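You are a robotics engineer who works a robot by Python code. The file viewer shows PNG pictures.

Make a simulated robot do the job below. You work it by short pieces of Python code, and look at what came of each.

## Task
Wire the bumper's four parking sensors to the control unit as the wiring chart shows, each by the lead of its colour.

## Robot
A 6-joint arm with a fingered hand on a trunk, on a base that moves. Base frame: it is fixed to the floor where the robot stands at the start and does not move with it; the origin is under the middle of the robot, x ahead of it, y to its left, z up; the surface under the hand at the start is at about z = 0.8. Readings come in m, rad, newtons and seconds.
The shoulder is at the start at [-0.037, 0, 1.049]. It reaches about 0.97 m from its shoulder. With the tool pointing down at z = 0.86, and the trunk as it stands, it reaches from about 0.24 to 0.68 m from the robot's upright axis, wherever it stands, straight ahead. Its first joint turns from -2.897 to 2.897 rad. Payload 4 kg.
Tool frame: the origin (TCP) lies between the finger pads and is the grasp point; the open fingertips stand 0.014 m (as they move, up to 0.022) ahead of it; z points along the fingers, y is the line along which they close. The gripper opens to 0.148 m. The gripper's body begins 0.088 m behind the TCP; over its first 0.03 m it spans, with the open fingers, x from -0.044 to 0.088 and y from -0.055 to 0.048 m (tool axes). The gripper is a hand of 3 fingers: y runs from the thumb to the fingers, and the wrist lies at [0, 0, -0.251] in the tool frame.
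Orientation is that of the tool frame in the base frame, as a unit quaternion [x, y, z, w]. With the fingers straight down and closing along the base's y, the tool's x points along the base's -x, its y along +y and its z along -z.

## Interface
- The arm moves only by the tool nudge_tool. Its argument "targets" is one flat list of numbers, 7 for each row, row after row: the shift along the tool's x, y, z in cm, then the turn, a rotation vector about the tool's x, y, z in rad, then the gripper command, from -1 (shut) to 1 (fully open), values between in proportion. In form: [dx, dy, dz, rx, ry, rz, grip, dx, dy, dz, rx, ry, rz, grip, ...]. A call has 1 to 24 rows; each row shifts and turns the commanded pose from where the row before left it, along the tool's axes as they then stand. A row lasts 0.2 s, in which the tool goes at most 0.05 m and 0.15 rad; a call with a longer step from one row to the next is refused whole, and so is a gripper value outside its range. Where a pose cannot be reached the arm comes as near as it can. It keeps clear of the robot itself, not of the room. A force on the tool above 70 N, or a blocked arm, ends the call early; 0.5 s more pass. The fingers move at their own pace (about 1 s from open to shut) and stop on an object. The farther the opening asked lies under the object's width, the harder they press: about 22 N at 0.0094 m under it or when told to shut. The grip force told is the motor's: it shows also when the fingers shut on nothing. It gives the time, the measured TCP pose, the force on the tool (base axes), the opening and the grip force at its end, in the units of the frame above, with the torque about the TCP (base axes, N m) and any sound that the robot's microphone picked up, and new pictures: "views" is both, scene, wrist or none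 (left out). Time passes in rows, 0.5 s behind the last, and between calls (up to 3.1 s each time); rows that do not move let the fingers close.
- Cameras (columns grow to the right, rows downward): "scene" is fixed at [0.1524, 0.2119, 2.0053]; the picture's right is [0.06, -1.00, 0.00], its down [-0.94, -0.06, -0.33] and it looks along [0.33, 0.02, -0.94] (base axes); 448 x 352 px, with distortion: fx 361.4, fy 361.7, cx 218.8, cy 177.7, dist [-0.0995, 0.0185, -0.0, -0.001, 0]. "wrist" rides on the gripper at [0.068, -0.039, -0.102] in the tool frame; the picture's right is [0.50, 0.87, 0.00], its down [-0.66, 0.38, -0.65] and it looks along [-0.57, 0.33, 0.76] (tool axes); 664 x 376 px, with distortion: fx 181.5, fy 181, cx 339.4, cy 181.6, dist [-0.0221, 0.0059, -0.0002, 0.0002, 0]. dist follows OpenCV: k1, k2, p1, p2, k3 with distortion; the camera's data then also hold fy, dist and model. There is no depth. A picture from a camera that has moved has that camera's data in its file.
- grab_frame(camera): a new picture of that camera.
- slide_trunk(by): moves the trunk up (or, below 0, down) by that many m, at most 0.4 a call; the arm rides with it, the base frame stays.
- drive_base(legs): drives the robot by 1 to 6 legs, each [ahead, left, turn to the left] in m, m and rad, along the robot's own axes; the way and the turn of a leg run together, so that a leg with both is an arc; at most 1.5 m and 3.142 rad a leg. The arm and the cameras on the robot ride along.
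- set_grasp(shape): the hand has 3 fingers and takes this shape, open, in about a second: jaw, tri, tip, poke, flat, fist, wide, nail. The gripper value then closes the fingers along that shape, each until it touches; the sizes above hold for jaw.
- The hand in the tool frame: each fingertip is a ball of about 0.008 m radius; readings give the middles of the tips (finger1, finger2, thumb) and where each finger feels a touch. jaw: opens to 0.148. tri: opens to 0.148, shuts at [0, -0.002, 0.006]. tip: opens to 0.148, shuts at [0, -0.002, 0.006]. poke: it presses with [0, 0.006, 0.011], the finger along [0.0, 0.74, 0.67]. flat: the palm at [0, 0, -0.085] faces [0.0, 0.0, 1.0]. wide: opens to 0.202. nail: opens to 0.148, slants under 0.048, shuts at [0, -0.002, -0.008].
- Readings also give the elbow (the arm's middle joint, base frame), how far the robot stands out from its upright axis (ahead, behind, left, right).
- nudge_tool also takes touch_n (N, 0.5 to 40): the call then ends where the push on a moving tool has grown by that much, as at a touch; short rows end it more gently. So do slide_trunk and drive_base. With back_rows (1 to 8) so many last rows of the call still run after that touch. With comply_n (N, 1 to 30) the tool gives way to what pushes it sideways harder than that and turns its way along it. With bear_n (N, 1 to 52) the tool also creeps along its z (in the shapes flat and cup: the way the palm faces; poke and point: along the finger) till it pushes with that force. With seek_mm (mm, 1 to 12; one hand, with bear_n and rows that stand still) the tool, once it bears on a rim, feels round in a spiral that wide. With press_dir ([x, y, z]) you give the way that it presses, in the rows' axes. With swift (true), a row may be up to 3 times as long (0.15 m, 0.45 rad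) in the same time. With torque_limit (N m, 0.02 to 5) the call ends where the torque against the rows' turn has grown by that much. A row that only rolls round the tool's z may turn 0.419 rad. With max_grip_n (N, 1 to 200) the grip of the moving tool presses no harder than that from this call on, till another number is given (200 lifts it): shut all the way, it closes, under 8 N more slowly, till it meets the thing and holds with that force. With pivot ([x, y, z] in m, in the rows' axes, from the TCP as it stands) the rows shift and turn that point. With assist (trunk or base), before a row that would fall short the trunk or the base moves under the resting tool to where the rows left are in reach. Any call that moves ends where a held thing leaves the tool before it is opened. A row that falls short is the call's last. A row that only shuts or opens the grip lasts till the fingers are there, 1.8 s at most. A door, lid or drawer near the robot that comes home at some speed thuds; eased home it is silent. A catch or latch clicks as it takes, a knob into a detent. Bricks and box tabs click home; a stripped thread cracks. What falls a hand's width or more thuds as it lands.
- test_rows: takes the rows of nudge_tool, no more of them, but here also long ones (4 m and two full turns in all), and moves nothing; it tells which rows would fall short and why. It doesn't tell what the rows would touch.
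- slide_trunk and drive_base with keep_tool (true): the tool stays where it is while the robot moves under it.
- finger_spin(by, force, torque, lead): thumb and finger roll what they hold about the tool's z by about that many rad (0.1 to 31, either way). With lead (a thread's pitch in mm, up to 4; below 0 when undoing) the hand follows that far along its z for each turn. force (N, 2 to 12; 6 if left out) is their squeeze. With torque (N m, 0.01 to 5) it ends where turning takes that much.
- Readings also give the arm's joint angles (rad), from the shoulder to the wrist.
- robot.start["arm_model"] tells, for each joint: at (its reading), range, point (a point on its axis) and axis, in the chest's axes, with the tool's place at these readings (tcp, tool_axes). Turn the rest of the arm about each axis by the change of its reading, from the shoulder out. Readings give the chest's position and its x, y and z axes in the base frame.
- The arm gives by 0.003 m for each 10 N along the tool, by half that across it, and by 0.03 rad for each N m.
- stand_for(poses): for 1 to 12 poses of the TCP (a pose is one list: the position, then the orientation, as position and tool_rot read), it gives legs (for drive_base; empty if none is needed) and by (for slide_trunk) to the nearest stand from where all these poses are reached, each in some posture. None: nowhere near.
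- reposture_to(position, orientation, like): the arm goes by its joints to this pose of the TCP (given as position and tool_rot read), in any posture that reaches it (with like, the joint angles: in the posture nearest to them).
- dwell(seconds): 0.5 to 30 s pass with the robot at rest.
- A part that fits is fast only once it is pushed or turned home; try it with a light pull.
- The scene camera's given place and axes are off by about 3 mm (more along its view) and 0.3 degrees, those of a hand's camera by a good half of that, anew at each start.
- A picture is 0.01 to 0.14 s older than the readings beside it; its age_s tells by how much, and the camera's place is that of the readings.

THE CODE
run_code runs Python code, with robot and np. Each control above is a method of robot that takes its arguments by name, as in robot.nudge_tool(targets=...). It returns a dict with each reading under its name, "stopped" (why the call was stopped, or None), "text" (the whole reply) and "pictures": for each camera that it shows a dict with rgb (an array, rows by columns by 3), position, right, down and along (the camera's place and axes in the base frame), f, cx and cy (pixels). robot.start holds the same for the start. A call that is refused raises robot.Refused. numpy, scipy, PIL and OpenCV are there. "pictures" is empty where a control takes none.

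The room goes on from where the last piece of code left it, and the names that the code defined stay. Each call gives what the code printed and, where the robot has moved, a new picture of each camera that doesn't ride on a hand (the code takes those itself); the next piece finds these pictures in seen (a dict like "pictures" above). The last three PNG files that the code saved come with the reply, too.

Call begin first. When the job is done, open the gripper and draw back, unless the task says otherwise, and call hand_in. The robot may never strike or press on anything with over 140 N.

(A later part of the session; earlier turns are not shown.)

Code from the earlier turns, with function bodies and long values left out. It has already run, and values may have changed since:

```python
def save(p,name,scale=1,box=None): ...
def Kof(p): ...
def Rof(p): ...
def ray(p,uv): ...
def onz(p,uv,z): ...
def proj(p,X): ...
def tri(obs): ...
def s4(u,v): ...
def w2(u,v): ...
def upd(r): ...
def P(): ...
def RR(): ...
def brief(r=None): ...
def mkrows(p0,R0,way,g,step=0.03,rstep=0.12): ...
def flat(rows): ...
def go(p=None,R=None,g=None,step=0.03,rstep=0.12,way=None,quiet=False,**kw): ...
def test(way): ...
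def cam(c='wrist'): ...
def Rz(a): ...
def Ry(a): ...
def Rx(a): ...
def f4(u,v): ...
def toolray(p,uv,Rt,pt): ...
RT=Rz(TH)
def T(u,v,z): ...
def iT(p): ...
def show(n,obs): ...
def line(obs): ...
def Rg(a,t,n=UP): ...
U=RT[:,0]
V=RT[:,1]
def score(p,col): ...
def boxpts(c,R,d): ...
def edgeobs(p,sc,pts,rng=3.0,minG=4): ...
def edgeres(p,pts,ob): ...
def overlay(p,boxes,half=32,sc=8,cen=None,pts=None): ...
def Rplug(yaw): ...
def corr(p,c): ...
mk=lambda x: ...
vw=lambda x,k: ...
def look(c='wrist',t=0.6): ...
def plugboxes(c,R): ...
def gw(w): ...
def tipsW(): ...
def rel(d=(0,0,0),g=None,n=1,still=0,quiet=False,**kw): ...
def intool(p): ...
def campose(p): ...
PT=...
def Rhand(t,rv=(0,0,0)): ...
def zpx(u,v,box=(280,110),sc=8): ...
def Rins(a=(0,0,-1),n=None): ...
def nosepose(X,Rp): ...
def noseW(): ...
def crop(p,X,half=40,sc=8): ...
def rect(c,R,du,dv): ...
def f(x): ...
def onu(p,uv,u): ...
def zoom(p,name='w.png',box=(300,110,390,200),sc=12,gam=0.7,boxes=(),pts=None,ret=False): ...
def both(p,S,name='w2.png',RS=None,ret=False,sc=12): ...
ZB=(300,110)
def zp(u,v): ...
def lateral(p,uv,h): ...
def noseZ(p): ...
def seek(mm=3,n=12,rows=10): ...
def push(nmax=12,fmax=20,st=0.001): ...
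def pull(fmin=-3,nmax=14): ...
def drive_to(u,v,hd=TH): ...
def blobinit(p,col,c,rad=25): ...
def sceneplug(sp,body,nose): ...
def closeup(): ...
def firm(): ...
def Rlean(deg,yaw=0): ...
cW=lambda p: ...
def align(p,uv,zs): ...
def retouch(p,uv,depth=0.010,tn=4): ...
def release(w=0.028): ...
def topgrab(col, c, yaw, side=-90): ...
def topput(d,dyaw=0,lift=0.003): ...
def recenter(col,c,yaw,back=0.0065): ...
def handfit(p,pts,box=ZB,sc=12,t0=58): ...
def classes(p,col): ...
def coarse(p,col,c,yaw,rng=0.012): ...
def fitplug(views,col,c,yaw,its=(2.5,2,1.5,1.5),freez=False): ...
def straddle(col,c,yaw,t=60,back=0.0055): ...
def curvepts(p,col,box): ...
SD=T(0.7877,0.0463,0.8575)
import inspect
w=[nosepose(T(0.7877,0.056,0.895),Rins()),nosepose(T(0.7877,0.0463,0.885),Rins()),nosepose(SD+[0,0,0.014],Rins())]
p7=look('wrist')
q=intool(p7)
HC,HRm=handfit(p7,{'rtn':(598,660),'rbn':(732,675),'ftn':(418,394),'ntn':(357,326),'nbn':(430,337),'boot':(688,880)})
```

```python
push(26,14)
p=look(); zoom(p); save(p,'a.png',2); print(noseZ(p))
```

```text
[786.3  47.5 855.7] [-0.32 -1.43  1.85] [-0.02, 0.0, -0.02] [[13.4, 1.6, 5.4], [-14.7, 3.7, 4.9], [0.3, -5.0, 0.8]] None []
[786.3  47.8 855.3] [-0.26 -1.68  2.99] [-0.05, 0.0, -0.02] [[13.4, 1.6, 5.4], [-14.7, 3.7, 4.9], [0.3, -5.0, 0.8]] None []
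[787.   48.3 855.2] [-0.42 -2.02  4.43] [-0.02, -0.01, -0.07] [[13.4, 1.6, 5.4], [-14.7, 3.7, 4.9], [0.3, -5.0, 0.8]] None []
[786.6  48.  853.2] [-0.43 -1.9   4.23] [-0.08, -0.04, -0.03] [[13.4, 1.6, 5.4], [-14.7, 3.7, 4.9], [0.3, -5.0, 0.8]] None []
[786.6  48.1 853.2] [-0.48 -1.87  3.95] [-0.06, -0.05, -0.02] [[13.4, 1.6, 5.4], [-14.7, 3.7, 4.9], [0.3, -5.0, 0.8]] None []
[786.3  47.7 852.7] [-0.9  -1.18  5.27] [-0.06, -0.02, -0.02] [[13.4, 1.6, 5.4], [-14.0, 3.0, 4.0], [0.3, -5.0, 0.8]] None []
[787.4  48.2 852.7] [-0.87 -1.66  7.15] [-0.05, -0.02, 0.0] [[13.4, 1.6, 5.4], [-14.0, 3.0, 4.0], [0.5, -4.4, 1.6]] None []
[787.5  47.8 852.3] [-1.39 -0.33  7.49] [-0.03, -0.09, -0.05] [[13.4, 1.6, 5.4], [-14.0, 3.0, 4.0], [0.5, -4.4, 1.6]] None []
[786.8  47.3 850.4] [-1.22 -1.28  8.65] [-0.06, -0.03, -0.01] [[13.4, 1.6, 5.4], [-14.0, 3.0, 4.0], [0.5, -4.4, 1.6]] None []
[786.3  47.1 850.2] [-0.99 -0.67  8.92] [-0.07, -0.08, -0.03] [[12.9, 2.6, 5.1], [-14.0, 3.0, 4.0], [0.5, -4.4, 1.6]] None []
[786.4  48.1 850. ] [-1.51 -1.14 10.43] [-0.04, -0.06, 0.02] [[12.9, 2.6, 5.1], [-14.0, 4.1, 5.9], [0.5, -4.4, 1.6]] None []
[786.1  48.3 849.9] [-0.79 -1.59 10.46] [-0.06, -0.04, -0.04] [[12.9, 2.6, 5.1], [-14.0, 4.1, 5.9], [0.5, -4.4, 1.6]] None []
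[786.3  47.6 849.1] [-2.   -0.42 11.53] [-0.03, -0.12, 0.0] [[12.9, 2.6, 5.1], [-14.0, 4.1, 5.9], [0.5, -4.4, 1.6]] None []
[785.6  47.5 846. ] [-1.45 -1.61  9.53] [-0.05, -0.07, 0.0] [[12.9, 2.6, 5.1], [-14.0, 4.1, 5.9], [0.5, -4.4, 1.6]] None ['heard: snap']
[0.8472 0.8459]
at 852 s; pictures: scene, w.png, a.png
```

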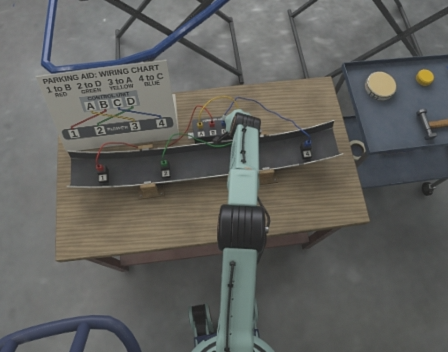

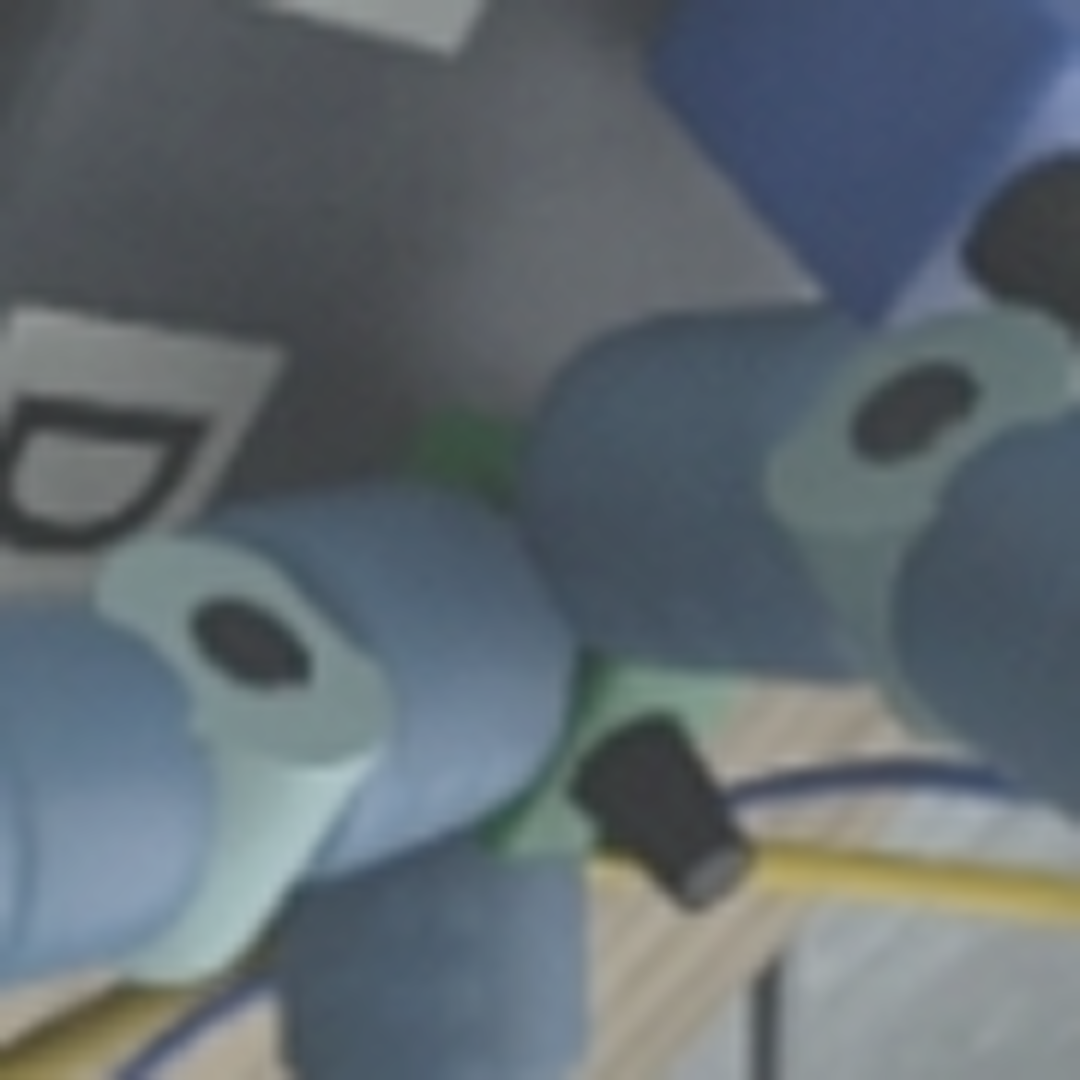

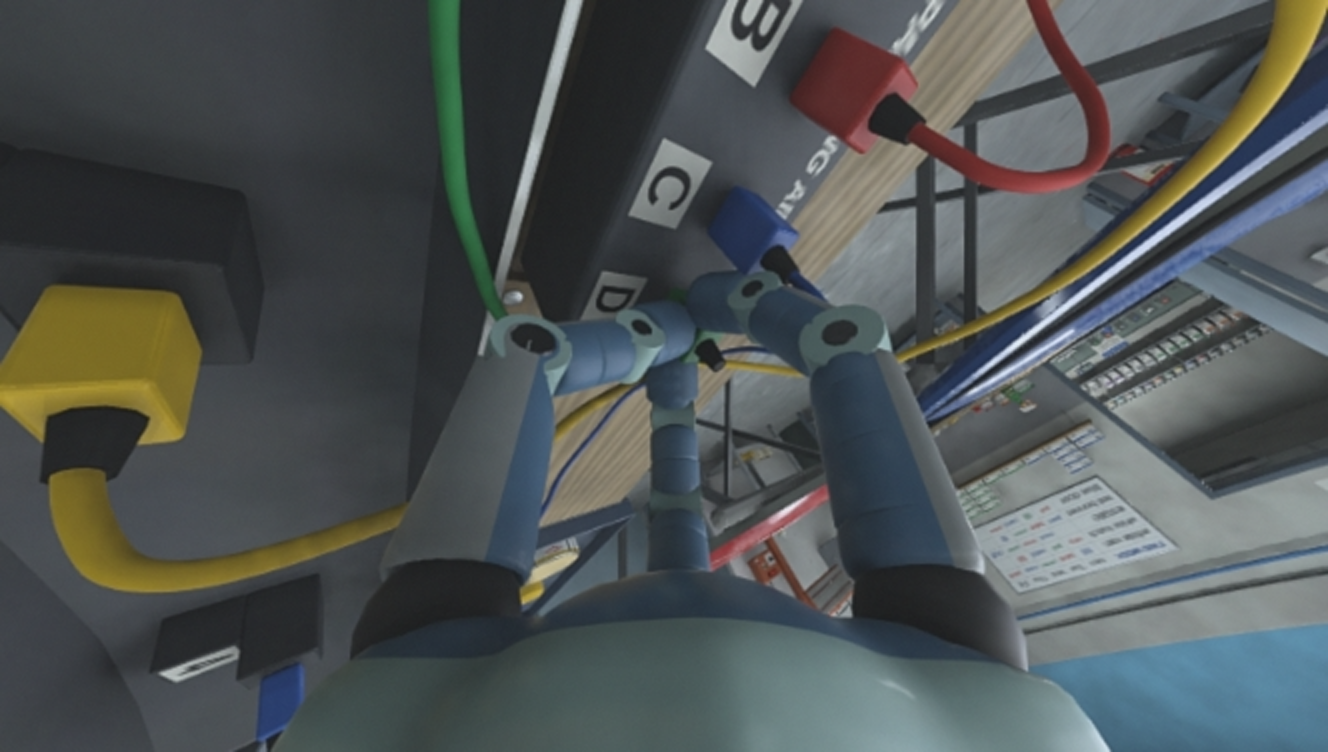

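```python
push(1,15); pull(-2.5,14)
rel([0,0,-0.001],quiet=True)
rel(g=gw(0.025),n=1,still=3)
p=look(); zoom(p); save(p,'a.png',2); brief()
```

```text
[785.8  47.4 845.6] [-1.8  -2.3  10.23] [-0.07, -0.05, 0.0] [[12.9, 2.6, 5.1], [-14.0, 4.1, 5.9], [0.5, -4.4, 1.6]] None []
[785.9  47.4 845.7] [-2.41 -2.48  9.23] None []
[787.1  47.8 845.8] [-2.76 -2.33  7.81] None []
[787.2  47.9 846. ] [-2.76 -2.42  5.95] None []
[787.2  47.5 846.2] [-1.98 -0.86  4.34] None []
[787.9  46.7 846.1] [-2.19 -1.69  2.83] None []
[787.9  46.8 846.3] [-2.09 -2.51  1.26] None []
[787.9  46.8 846.3] [-2.3  -1.69  1.35] None []
[787.9  46.7 846.6] [-0.96 -2.04 -0.56] None []
[786.7  47.8 847.7] [-0.32 -1.72 -3.77] None []
t 861.9 p [0.759, 0.1917, 0.8792] F [0.6, -0.6, 0.6] T [-0.01, 0.0, 0.01] w 0.0271 gf 0.0 stop None q [0.192, 0.787, 0.0, 1.124, 0.262, 0.532, -0.358]
   > mean force: [-0.53, -0.86, 0.43]
   > touch: [-, -, [-0.0039, -0.0225, 0.0155]]
   > joints allow a turn about the tool's z of: [3.316, -2.618]
   tips [[0.0192, 0.0119, 0.0061], [-0.0188, 0.0116, 0.0061], [0.0001, -0.0204, 0.0052]]
t 862.5 p [0.759, 0.1917, 0.8795] F [1.1, -1.3, 2.3] T [0.04, 0.03, -0.01] w 0.0247 gf 0.0 stop None q [0.192, 0.787, 0.0, 1.124, 0.264, 0.534, -0.358]
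   > mean force: [0.24, -0.47, 2.09]
   > touch: [-, -, [-0.0033, -0.0223, 0.0154]]
at 862 s; pictures: scene, w.png, a.png
```

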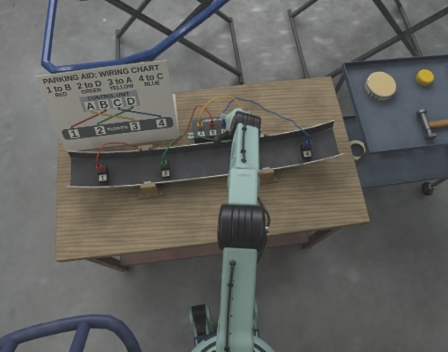

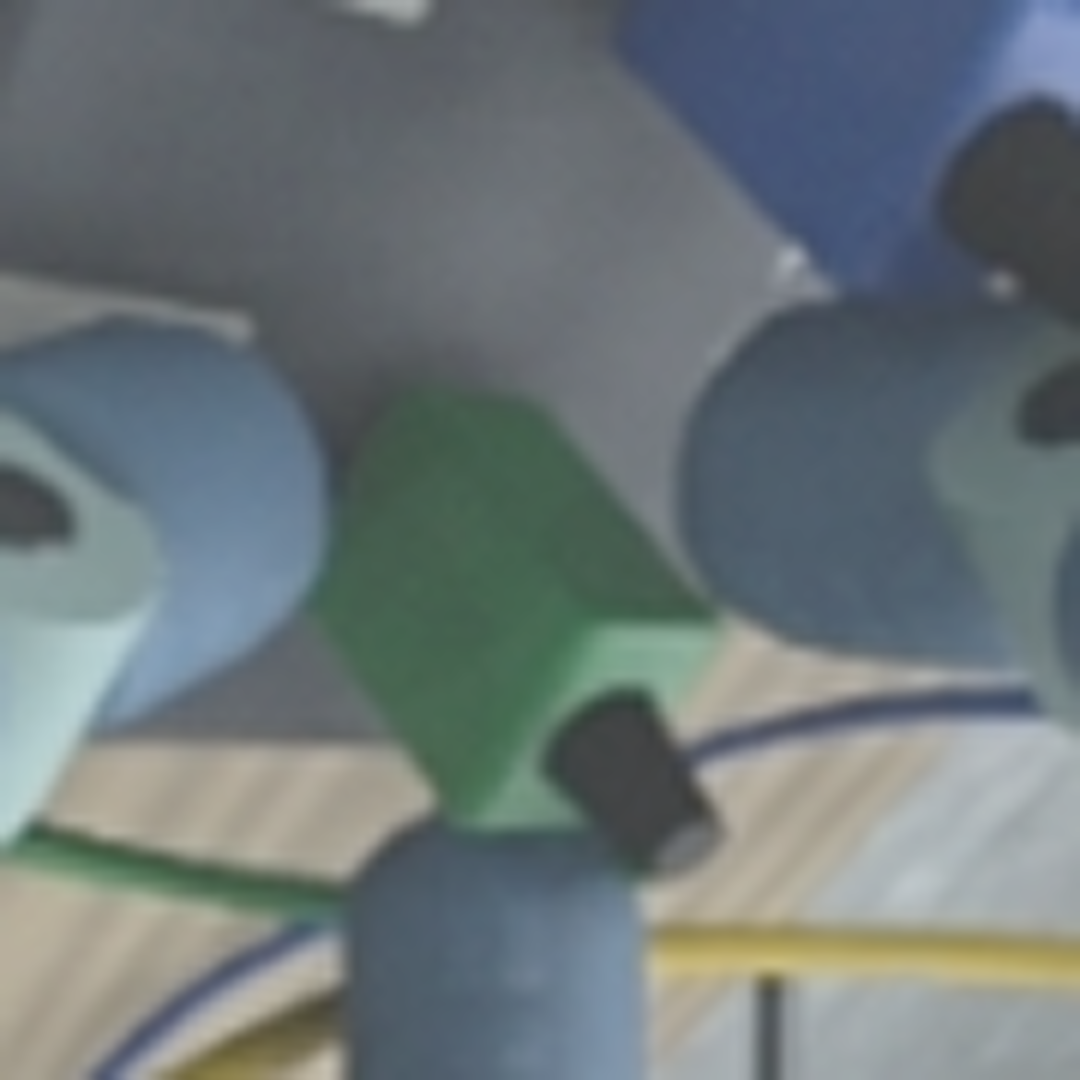

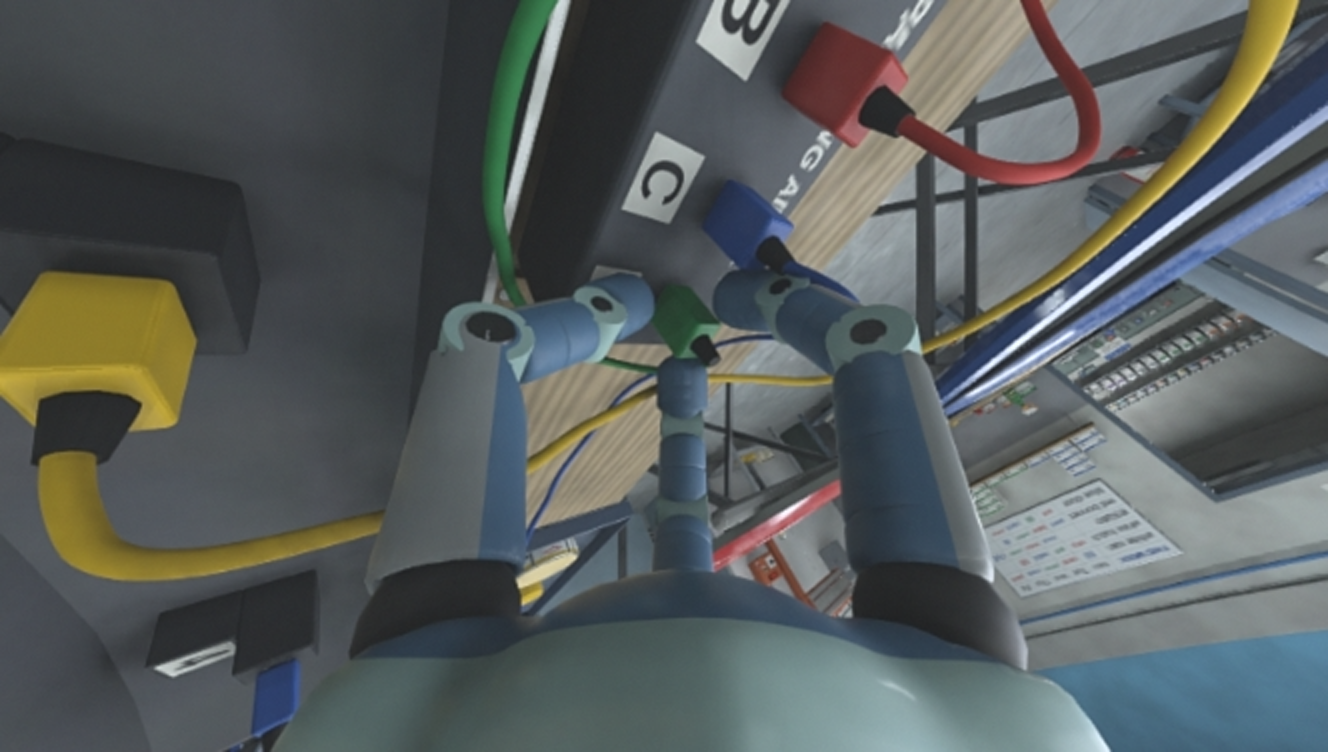

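```python
rel(np.array([0,0,0.02])-0.008*U,n=5,touch_n=6)
p=look(); save(p,'a.png',2); brief()
rel(np.array([0,0,0.025])-0.02*U,n=5,touch_n=6)
p=look(); save(p,'b.png',2); brief()
```

```text
t 863.8 p [0.7521, 0.191, 0.8992] F [-0.1, -0.4, -0.6] T [-0.03, 0.01, -0.02] w 0.0253 gf 0.0 stop None q [0.195, 0.738, 0.0, 1.159, 0.262, 0.546, -0.358]
   > joints allow a turn about the tool's z of: [3.316, -2.618]
   tips [[0.0166, 0.0099, 0.006], [-0.0166, 0.0114, 0.0064], [0.0001, -0.0204, 0.0052]]
t 864.4 p [0.7522, 0.191, 0.8987] F [-0.6, -0.5, -0.7] T [-0.02, -0.01, -0.01] w 0.0253 gf 0.0 stop None q [0.195, 0.74, 0.0, 1.159, 0.262, 0.548, -0.358]
   > mean force: [0.15, 0.57, 0.19]
t 866.1 p [0.7322, 0.1876, 0.9247] F [0.0, -0.5, 0.4] T [0.0, -0.03, 0.01] w 0.0253 gf 0.1 stop None q [0.204, 0.651, 0.0, 1.257, 0.274, 0.541, -0.375]
   > joints allow a turn about the tool's z of: [3.316, -2.618]
   tips [[0.0166, 0.0099, 0.006], [-0.0166, 0.0114, 0.0064], [0.0001, -0.0204, 0.0052]]
t 866.9 p [0.7322, 0.1876, 0.9245] F [-0.5, -0.7, 0.0] T [-0.04, -0.02, -0.02] w 0.0253 gf 0.0 stop None q [0.204, 0.651, 0.0, 1.255, 0.274, 0.541, -0.375]
   > mean force: [-0.1, 0.27, 0.25]
at 867 s; pictures: scene, a.png, b.png
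```

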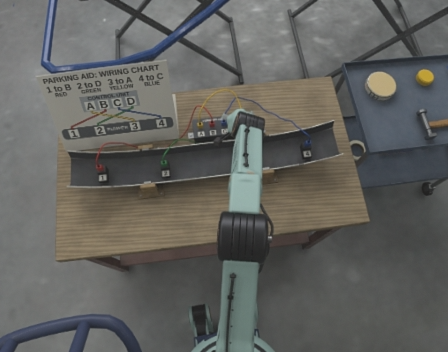

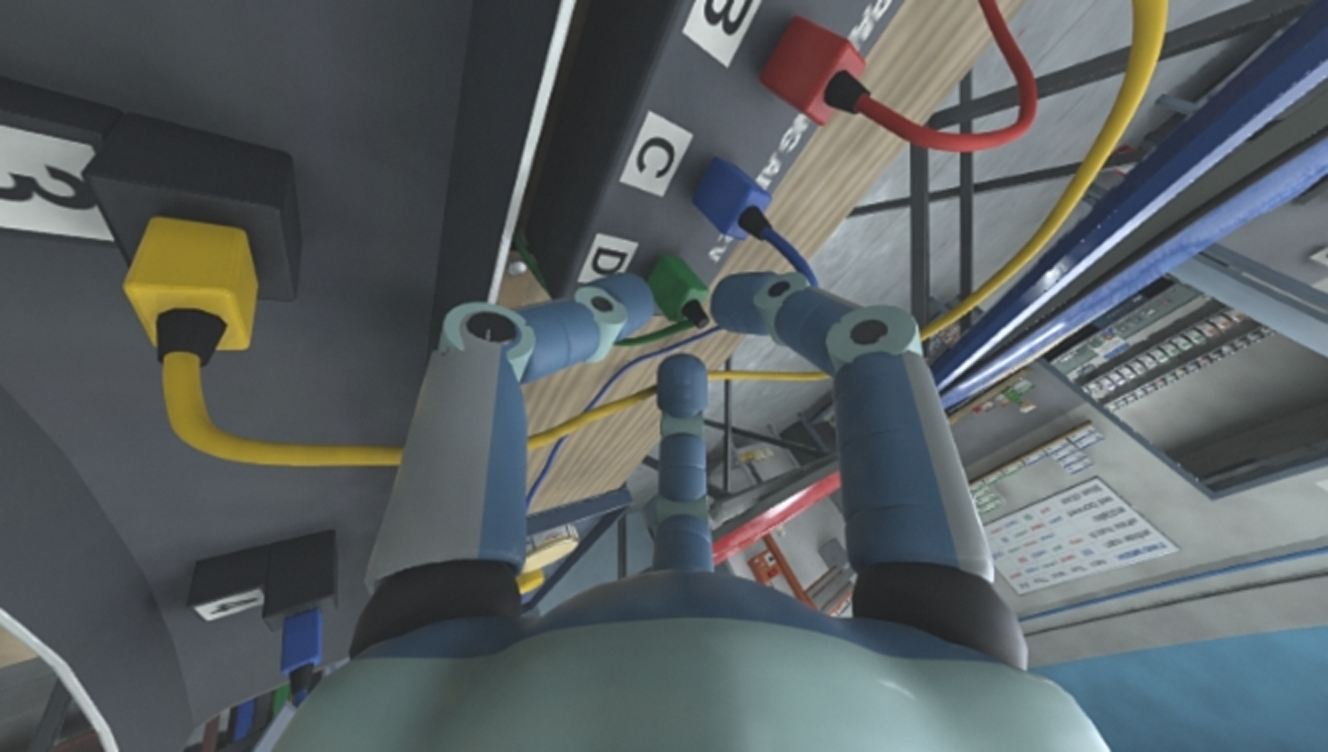

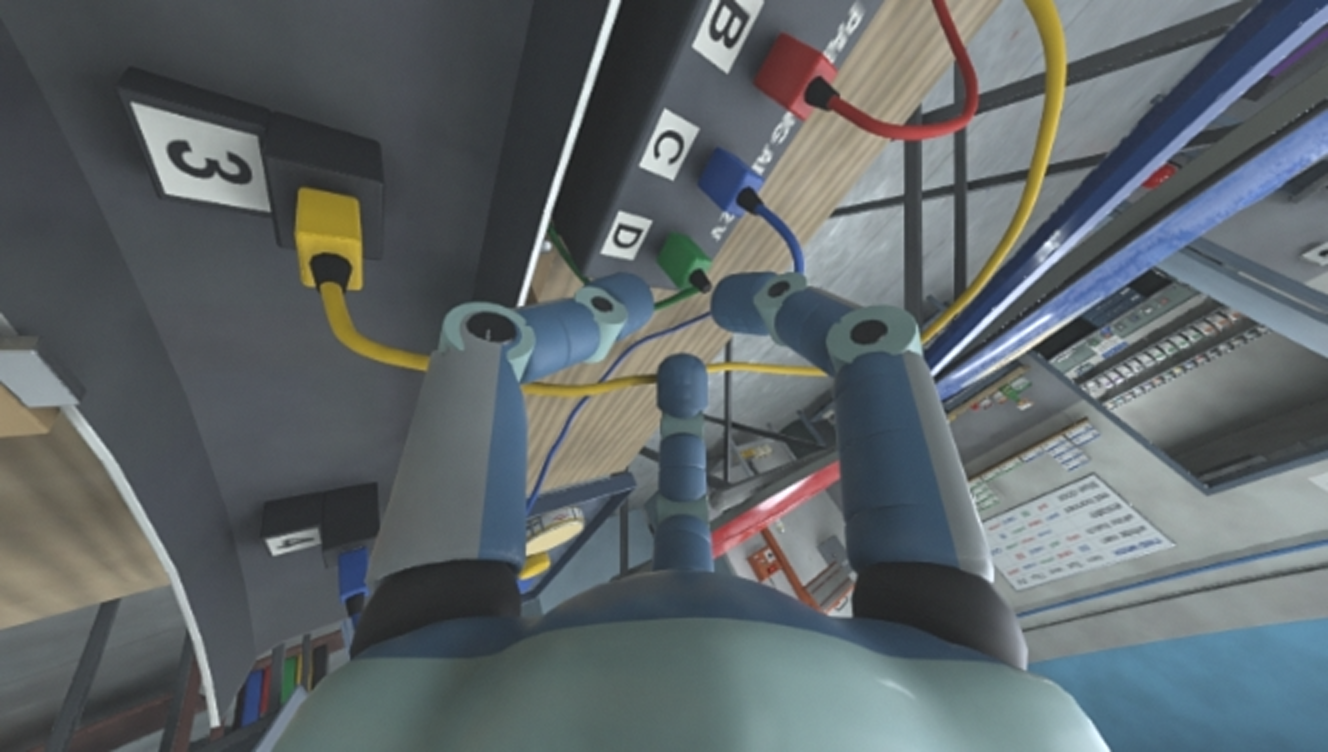

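```python
save(p,'a.png',10,(300,95,390,175))
rel(np.array([0,0,0.03])+0.01*V-0.01*U,n=5,touch_n=6)
p=look(); save(p,'b.png',2); save(p,'c.png',8,(260,80,390,190)); brief()
```

```text
t 868.6 p [0.718, 0.1946, 0.9538] F [-0.2, -0.2, 0.0] T [0.03, -0.02, -0.01] w 0.0253 gf 0.1 stop None q [0.192, 0.581, 0.0, 1.293, 0.248, 0.569, -0.34]
   > joints allow a turn about the tool's z of: [3.316, -2.618]
   tips [[0.0166, 0.0099, 0.006], [-0.0166, 0.0114, 0.0064], [0.0001, -0.0204, 0.0052]]
t 869.2 p [0.7183, 0.1945, 0.9534] F [0.0, 0.5, 0.3] T [0.04, 0.0, 0.0] w 0.0253 gf 0.1 stop None q [0.192, 0.581, 0.0, 1.293, 0.248, 0.569, -0.34]
   > mean force: [0.07, 0.29, -0.03]
at 869 s; pictures: scene, a.png, b.png, c.png
```

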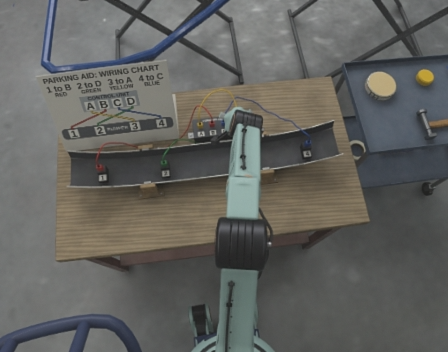

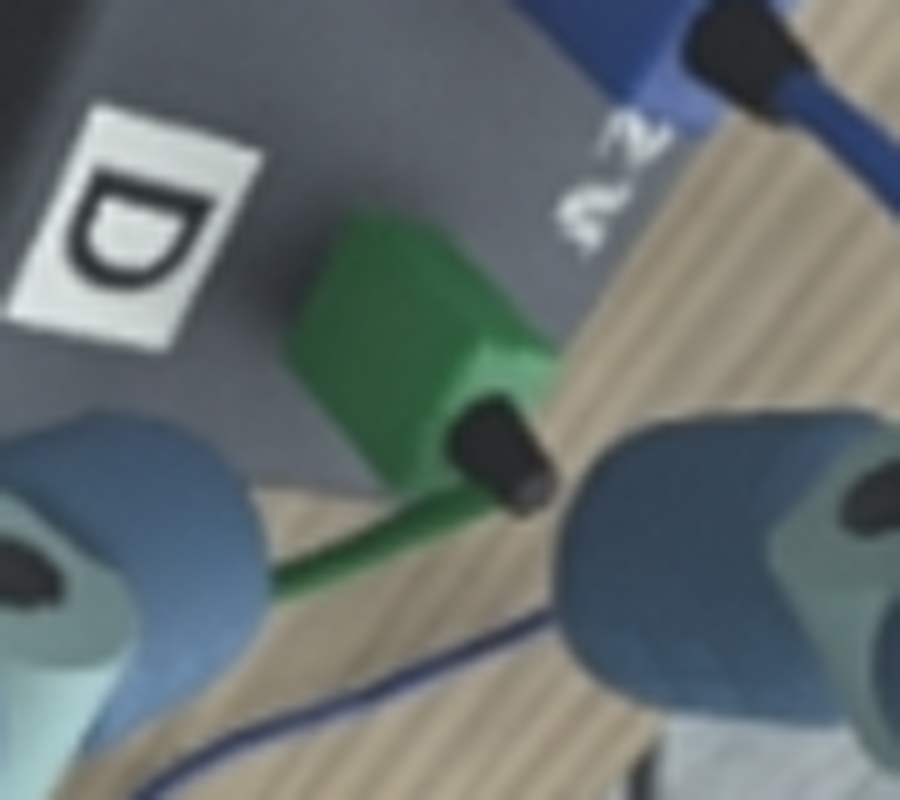

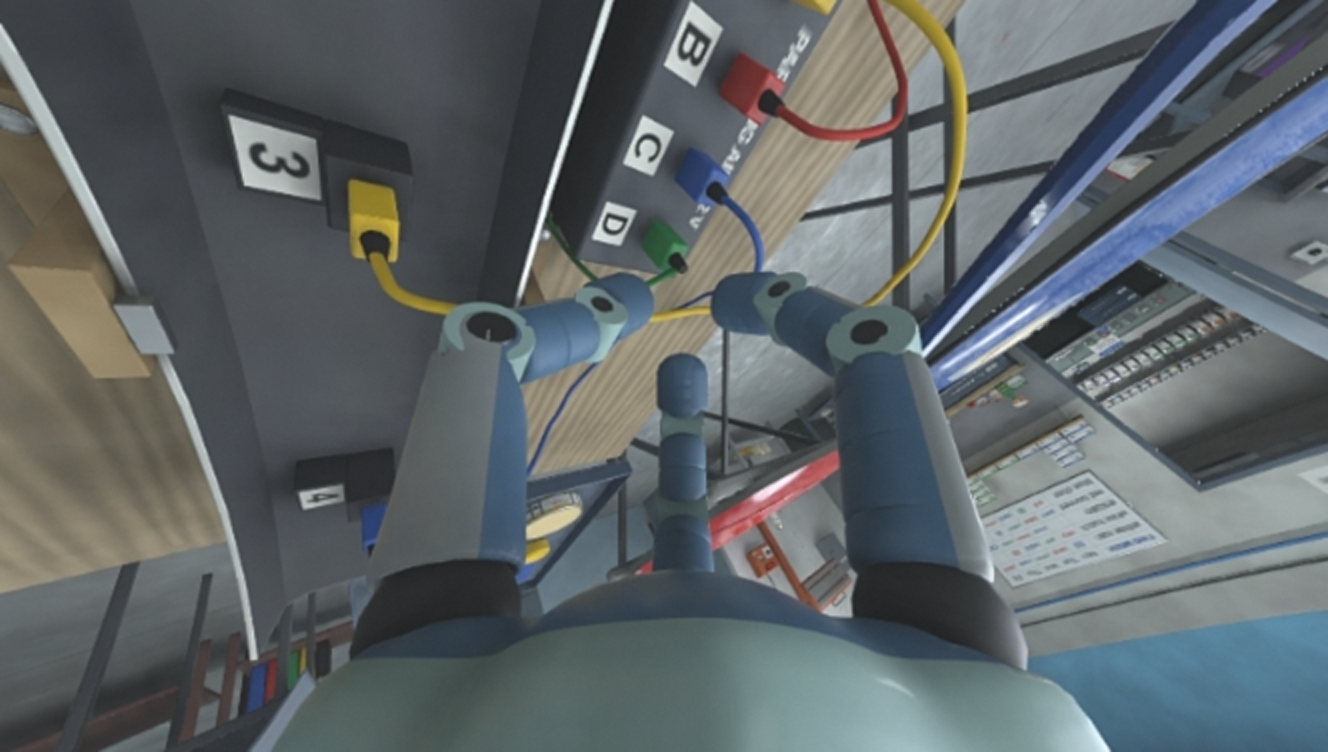

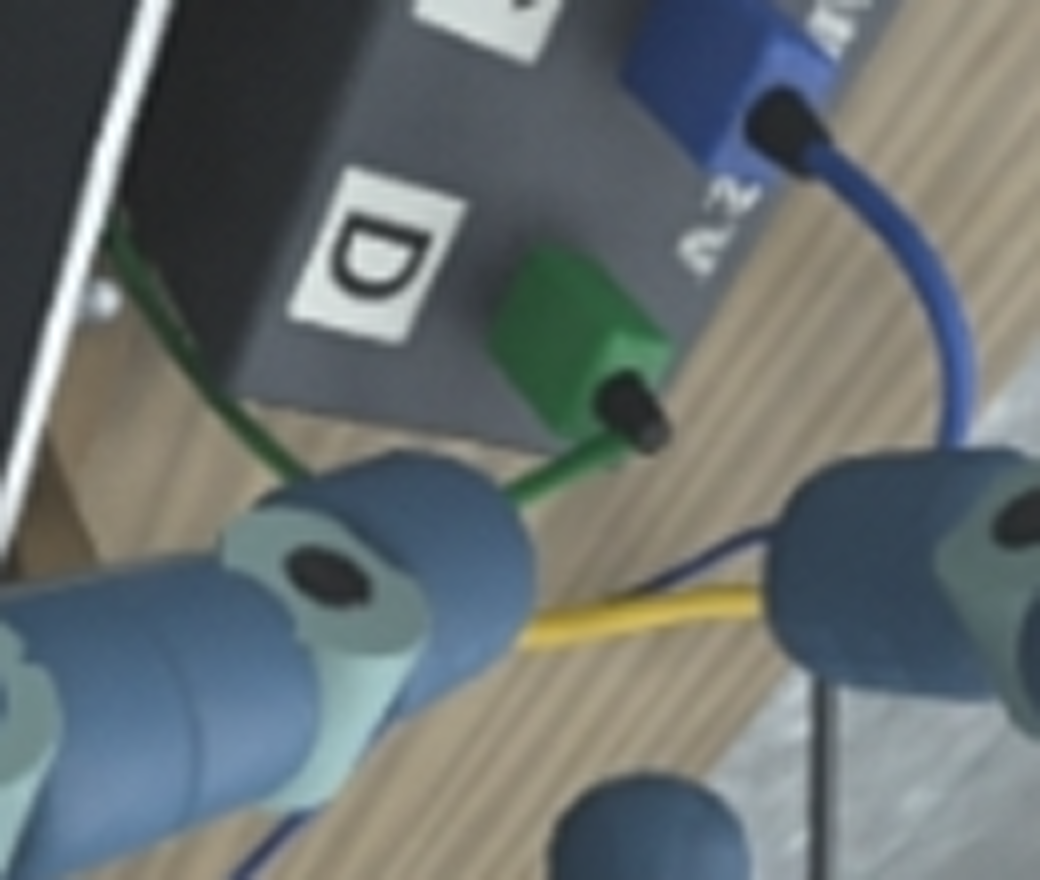

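```python
rel(np.array([0,0,0.07])-0.04*U,n=8,touch_n=6)
p=look(); save(p,'a.png',2); brief()
print(iT(P()), np.round(RT.T@RR(),2) if RT.shape==(3,3) else RT)
print(iT(p['position']), iT(p['along']))
```

```text
t 872.9 p [0.6801, 0.1872, 1.024] F [0.5, -0.1, -0.4] T [0.0, 0.0, 0.0] w 0.0253 gf 0.1 stop None q [0.211, 0.407, 0.0, 1.396, 0.243, 0.644, -0.34]
   > joints allow a turn about the tool's z of: [3.316, -2.618]
   tips [[0.0166, 0.0099, 0.006], [-0.0166, 0.0114, 0.0064], [0.0001, -0.0204, 0.0052]]
t 873.5 p [0.6794, 0.1866, 1.0251] F [-0.3, 0.1, -0.4] T [0.03, 0.03, -0.02] w 0.0253 gf 0.2 stop None q [0.211, 0.405, 0.0, 1.396, 0.243, 0.646, -0.34]
   > mean force: [-0.32, -0.12, 0.31]
[0.7022 0.0572 1.0251] [[ 0.01  0.86  0.52]
 [ 1.   -0.02  0.  ]
 [ 0.01  0.52 -0.86]]
[0.618  0.1238 1.0931] [ 0.6627 -0.57   -0.4857]
at 874 s; pictures: scene, a.png
```

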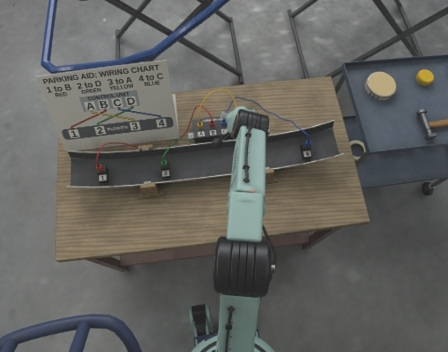

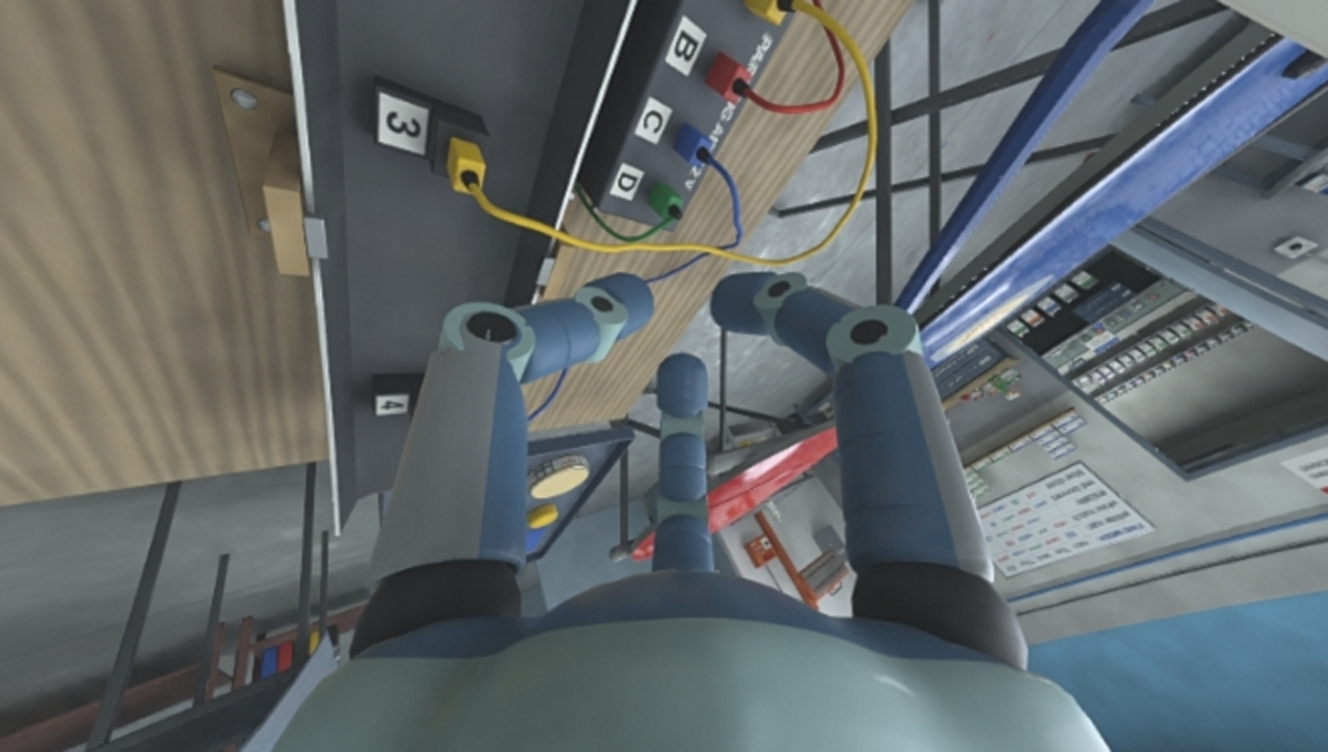

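```python
w=[(T(0.68,0.0,1.05),Rlean(0,0)),(T(0.70,-0.04,1.04),Rlean(0,90)),(T(0.72,-0.06,1.0),Rlean(0,120))]
print(test(w))
```

```text
would fall short: row 1, 2, 3 (row 1: the arm is stretched; short by 0.004 m and 0.035 rad; no clear posture reaches the last pose from here; it does with the base 0.2 m ahead and 0.0 to the left; it does with the tool turned by [-0.035, -0.524, 0.0] rad about the base axes; with assist the robot looks for a place from which the rows are in reach)
fingertips at the last pose, as now bent (base frame): [[0.7, 0.072, 0.992], [0.726, 0.095, 0.992], [0.733, 0.06, 0.992]]
at 874 s; pictures: scene
```

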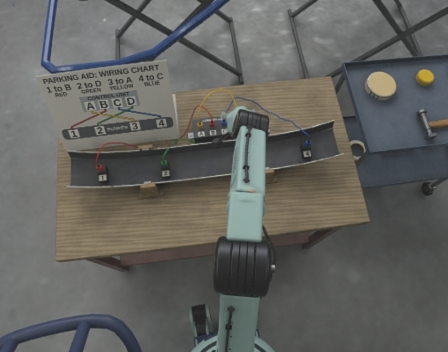

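```python
def Rroll(lean,roll): return Rlean(lean,0)@Rz(roll)
for lean in (30,):
  for roll in (-90,-130,90):
    R=Rroll(lean,roll); X=T(0.74,-0.06,1.0)
    c=X+R@np.array([0.068,-0.039,-0.102]); a=R@np.array([-0.57,0.33,0.76])
    d=SD+[0,0,0.025]-c
    print(lean,roll,np.round(iT(c),3),np.round(iT(a),2),np.linalg.norm(d),np.degrees(np.arccos(d@a/np.linalg.norm(d))))
    print(test([(T(0.70,-0.03,1.04),Rroll(30,roll/2)),(X,R)])[:200])
```

```text
30 -90 [ 0.63  -0.099  1.054] [ 0.87  0.33 -0.37] 0.2747248422115178 24.61993892835206
every row is in reach
fingertips at the last pose, as now bent (base frame): [[0.726, 0.086, 0.985], [0.756, 0.093, 1.002], [0.746, 0.06, 0.993]]
30 -130 [ 0.666 -0.134  1.075] [ 0.57  0.62 -0.55] 0.29026870643969477 9.223842184608724
every row is in reach
fingertips at the last pose, as now bent (base frame): [[0.726, 0.073, 0.983], [0.744, 0.1, 0.997], [0.756, 0.066, 0.999]]
30 90 [ 0.748 -0.021  1.122] [-0.11 -0.33 -0.94] 0.2522593485468528 37.74429850151396
every row is in reach
fingertips at the last pose, as now bent (base frame): [[0.759, 0.072, 1.002], [0.729, 0.065, 0.984], [0.738, 0.099, 0.993]]
at 874 s; pictures: scene
```

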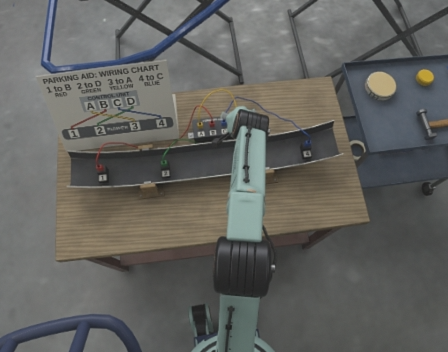

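```python
q=intool(p)
def pix(X,R,tgt): return np.round(proj(q,(R.T@(tgt-X))[None])[0])
for X,roll in [(T(0.74,-0.06,1.0),-130),(T(0.77,-0.07,0.96),-130),(T(0.77,-0.07,0.96),-90),(T(0.74,-0.05,0.98),-90),(T(0.76,-0.05,0.98),-60)]:
    R=Rroll(30,roll); print(np.round(iT(X),3),roll,pix(X,R,SD+[0,0,0.025]),pix(X,R,T(0.788,0.171,0.87)))
X=T(0.75,-0.06,0.98);R=Rroll(30,-90)
w=[(T(0.70,-0.05,1.04),Rroll(30,-45)),(T(0.73,-0.06,1.02),R),(X,R)]
print(test(w)[:100])
go(way=w,step=0.015,rstep=0.12,touch_n=6)
p=look(); save(p,'a.png',2); c=pix(P(),RR(),SD+[0,0,0.025]).astype(int)
save(p,'b.png',10,(c[0]-50,max(c[1]-45,0),c[0]+50,c[1]+45))
```

```text
[ 0.74 -0.06  1.  ] -130 [374. 169.] [390. 211.]
[ 0.77 -0.07  0.96] -130 [385. 195.] [400. 234.]
[ 0.77 -0.07  0.96] -90 [437. 156.] [497. 186.]
[ 0.74 -0.05  0.98] -90 [407. 145.] [467. 174.]
[ 0.76 -0.05  0.98] -60 [434.  93.] [548.  84.]
every row is in reach
fingertips at the last pose, as now bent (base frame): [[0.735, 0.088, 0.965],
t 881.6 p [0.7486, 0.0797, 0.9783] F [0.2, -0.4, -0.1] T [0.04, -0.01, -0.02] w 0.0253 gf 0.1 stop None q [0.377, 0.707, 0.0, 0.993, 0.339, 0.808, -2.105]
   > joints allow a turn about the tool's z of: [5.061, -0.873]
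   err mm [ 0.5 -0.6 -1.7] deg [0.19 0.21 0.05]
at 882 s; pictures: scene, a.png, b.png
```

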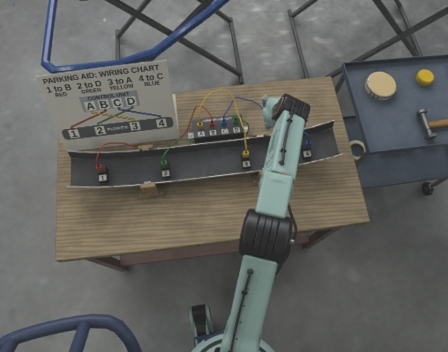

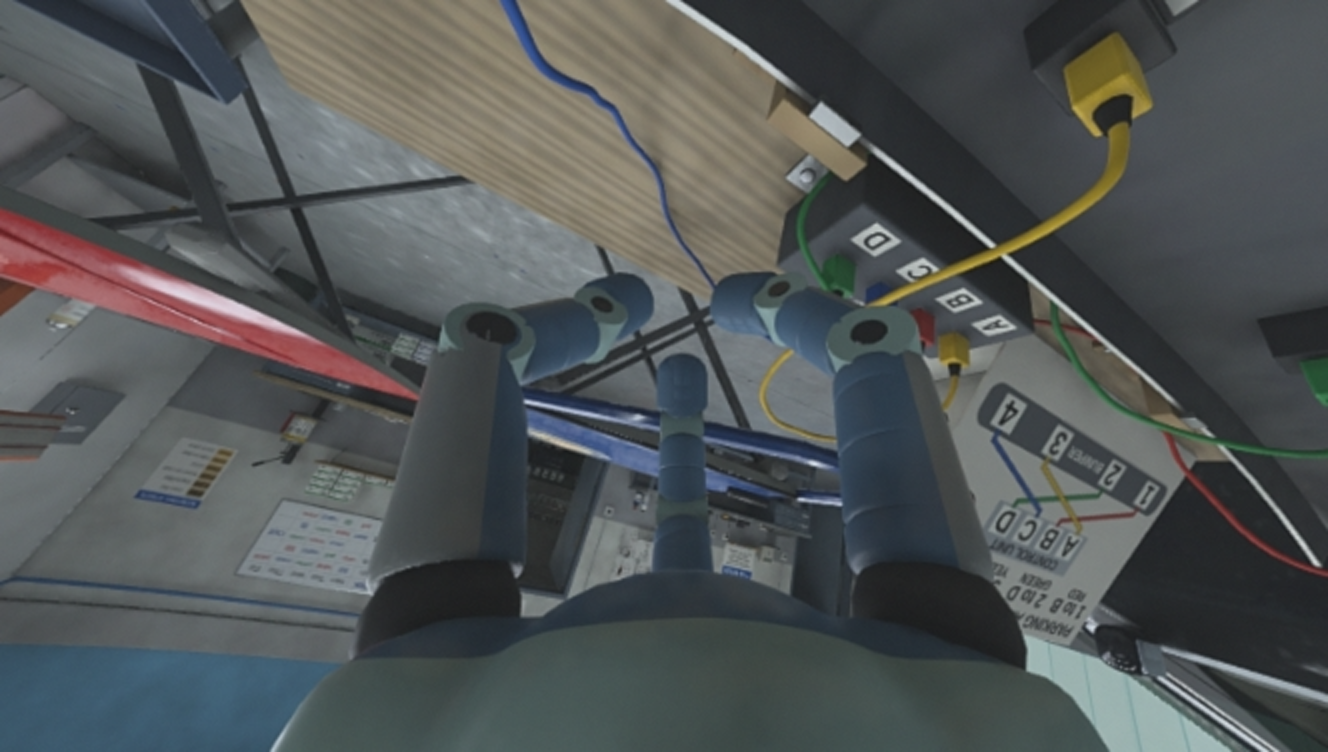

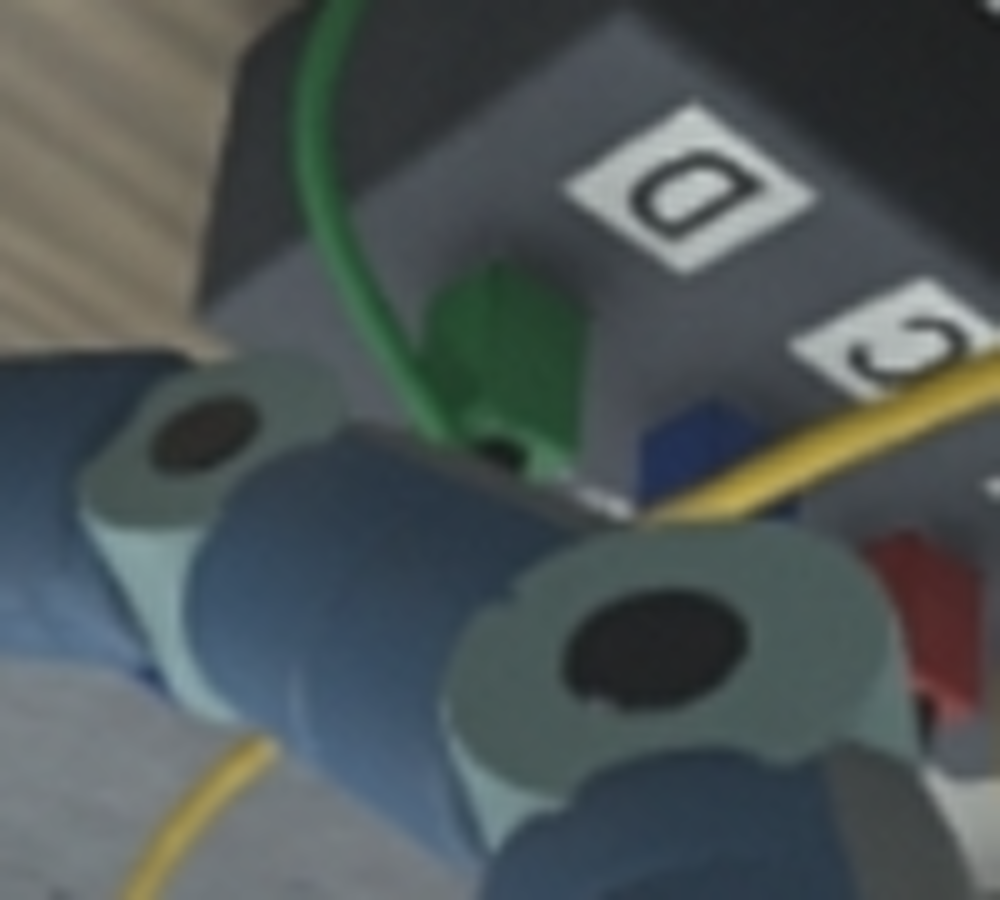

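```python
X=T(0.77,-0.06,0.98);R=Rroll(32,-62)
print(test([(X,R)])[:60])
go(X,R,step=0.015,touch_n=6)
p=look(); save(p,'a.png',2); c=pix(P(),RR(),SD+[0,0,0.025]).astype(int)
save(p,'b.png',10,(c[0]-50,max(c[1]-45,0),c[0]+50,c[1]+45))
```

```text
every row is in reach
fingertips at the last pose, as now be
t 883.7 p [0.7685, 0.0844, 0.9781] F [0.2, -0.2, 0.1] T [-0.02, 0.03, -0.01] w 0.0253 gf 0.1 stop None q [0.37, 0.749, 0.0, 0.922, 0.353, 0.801, -1.614]
   > joints allow a turn about the tool's z of: [4.538, -1.396]
   err mm [ 0.7  0.4 -1.9] deg [ 0.25  0.09 -0.1 ]
at 884 s; pictures: scene, a.png, b.png
```

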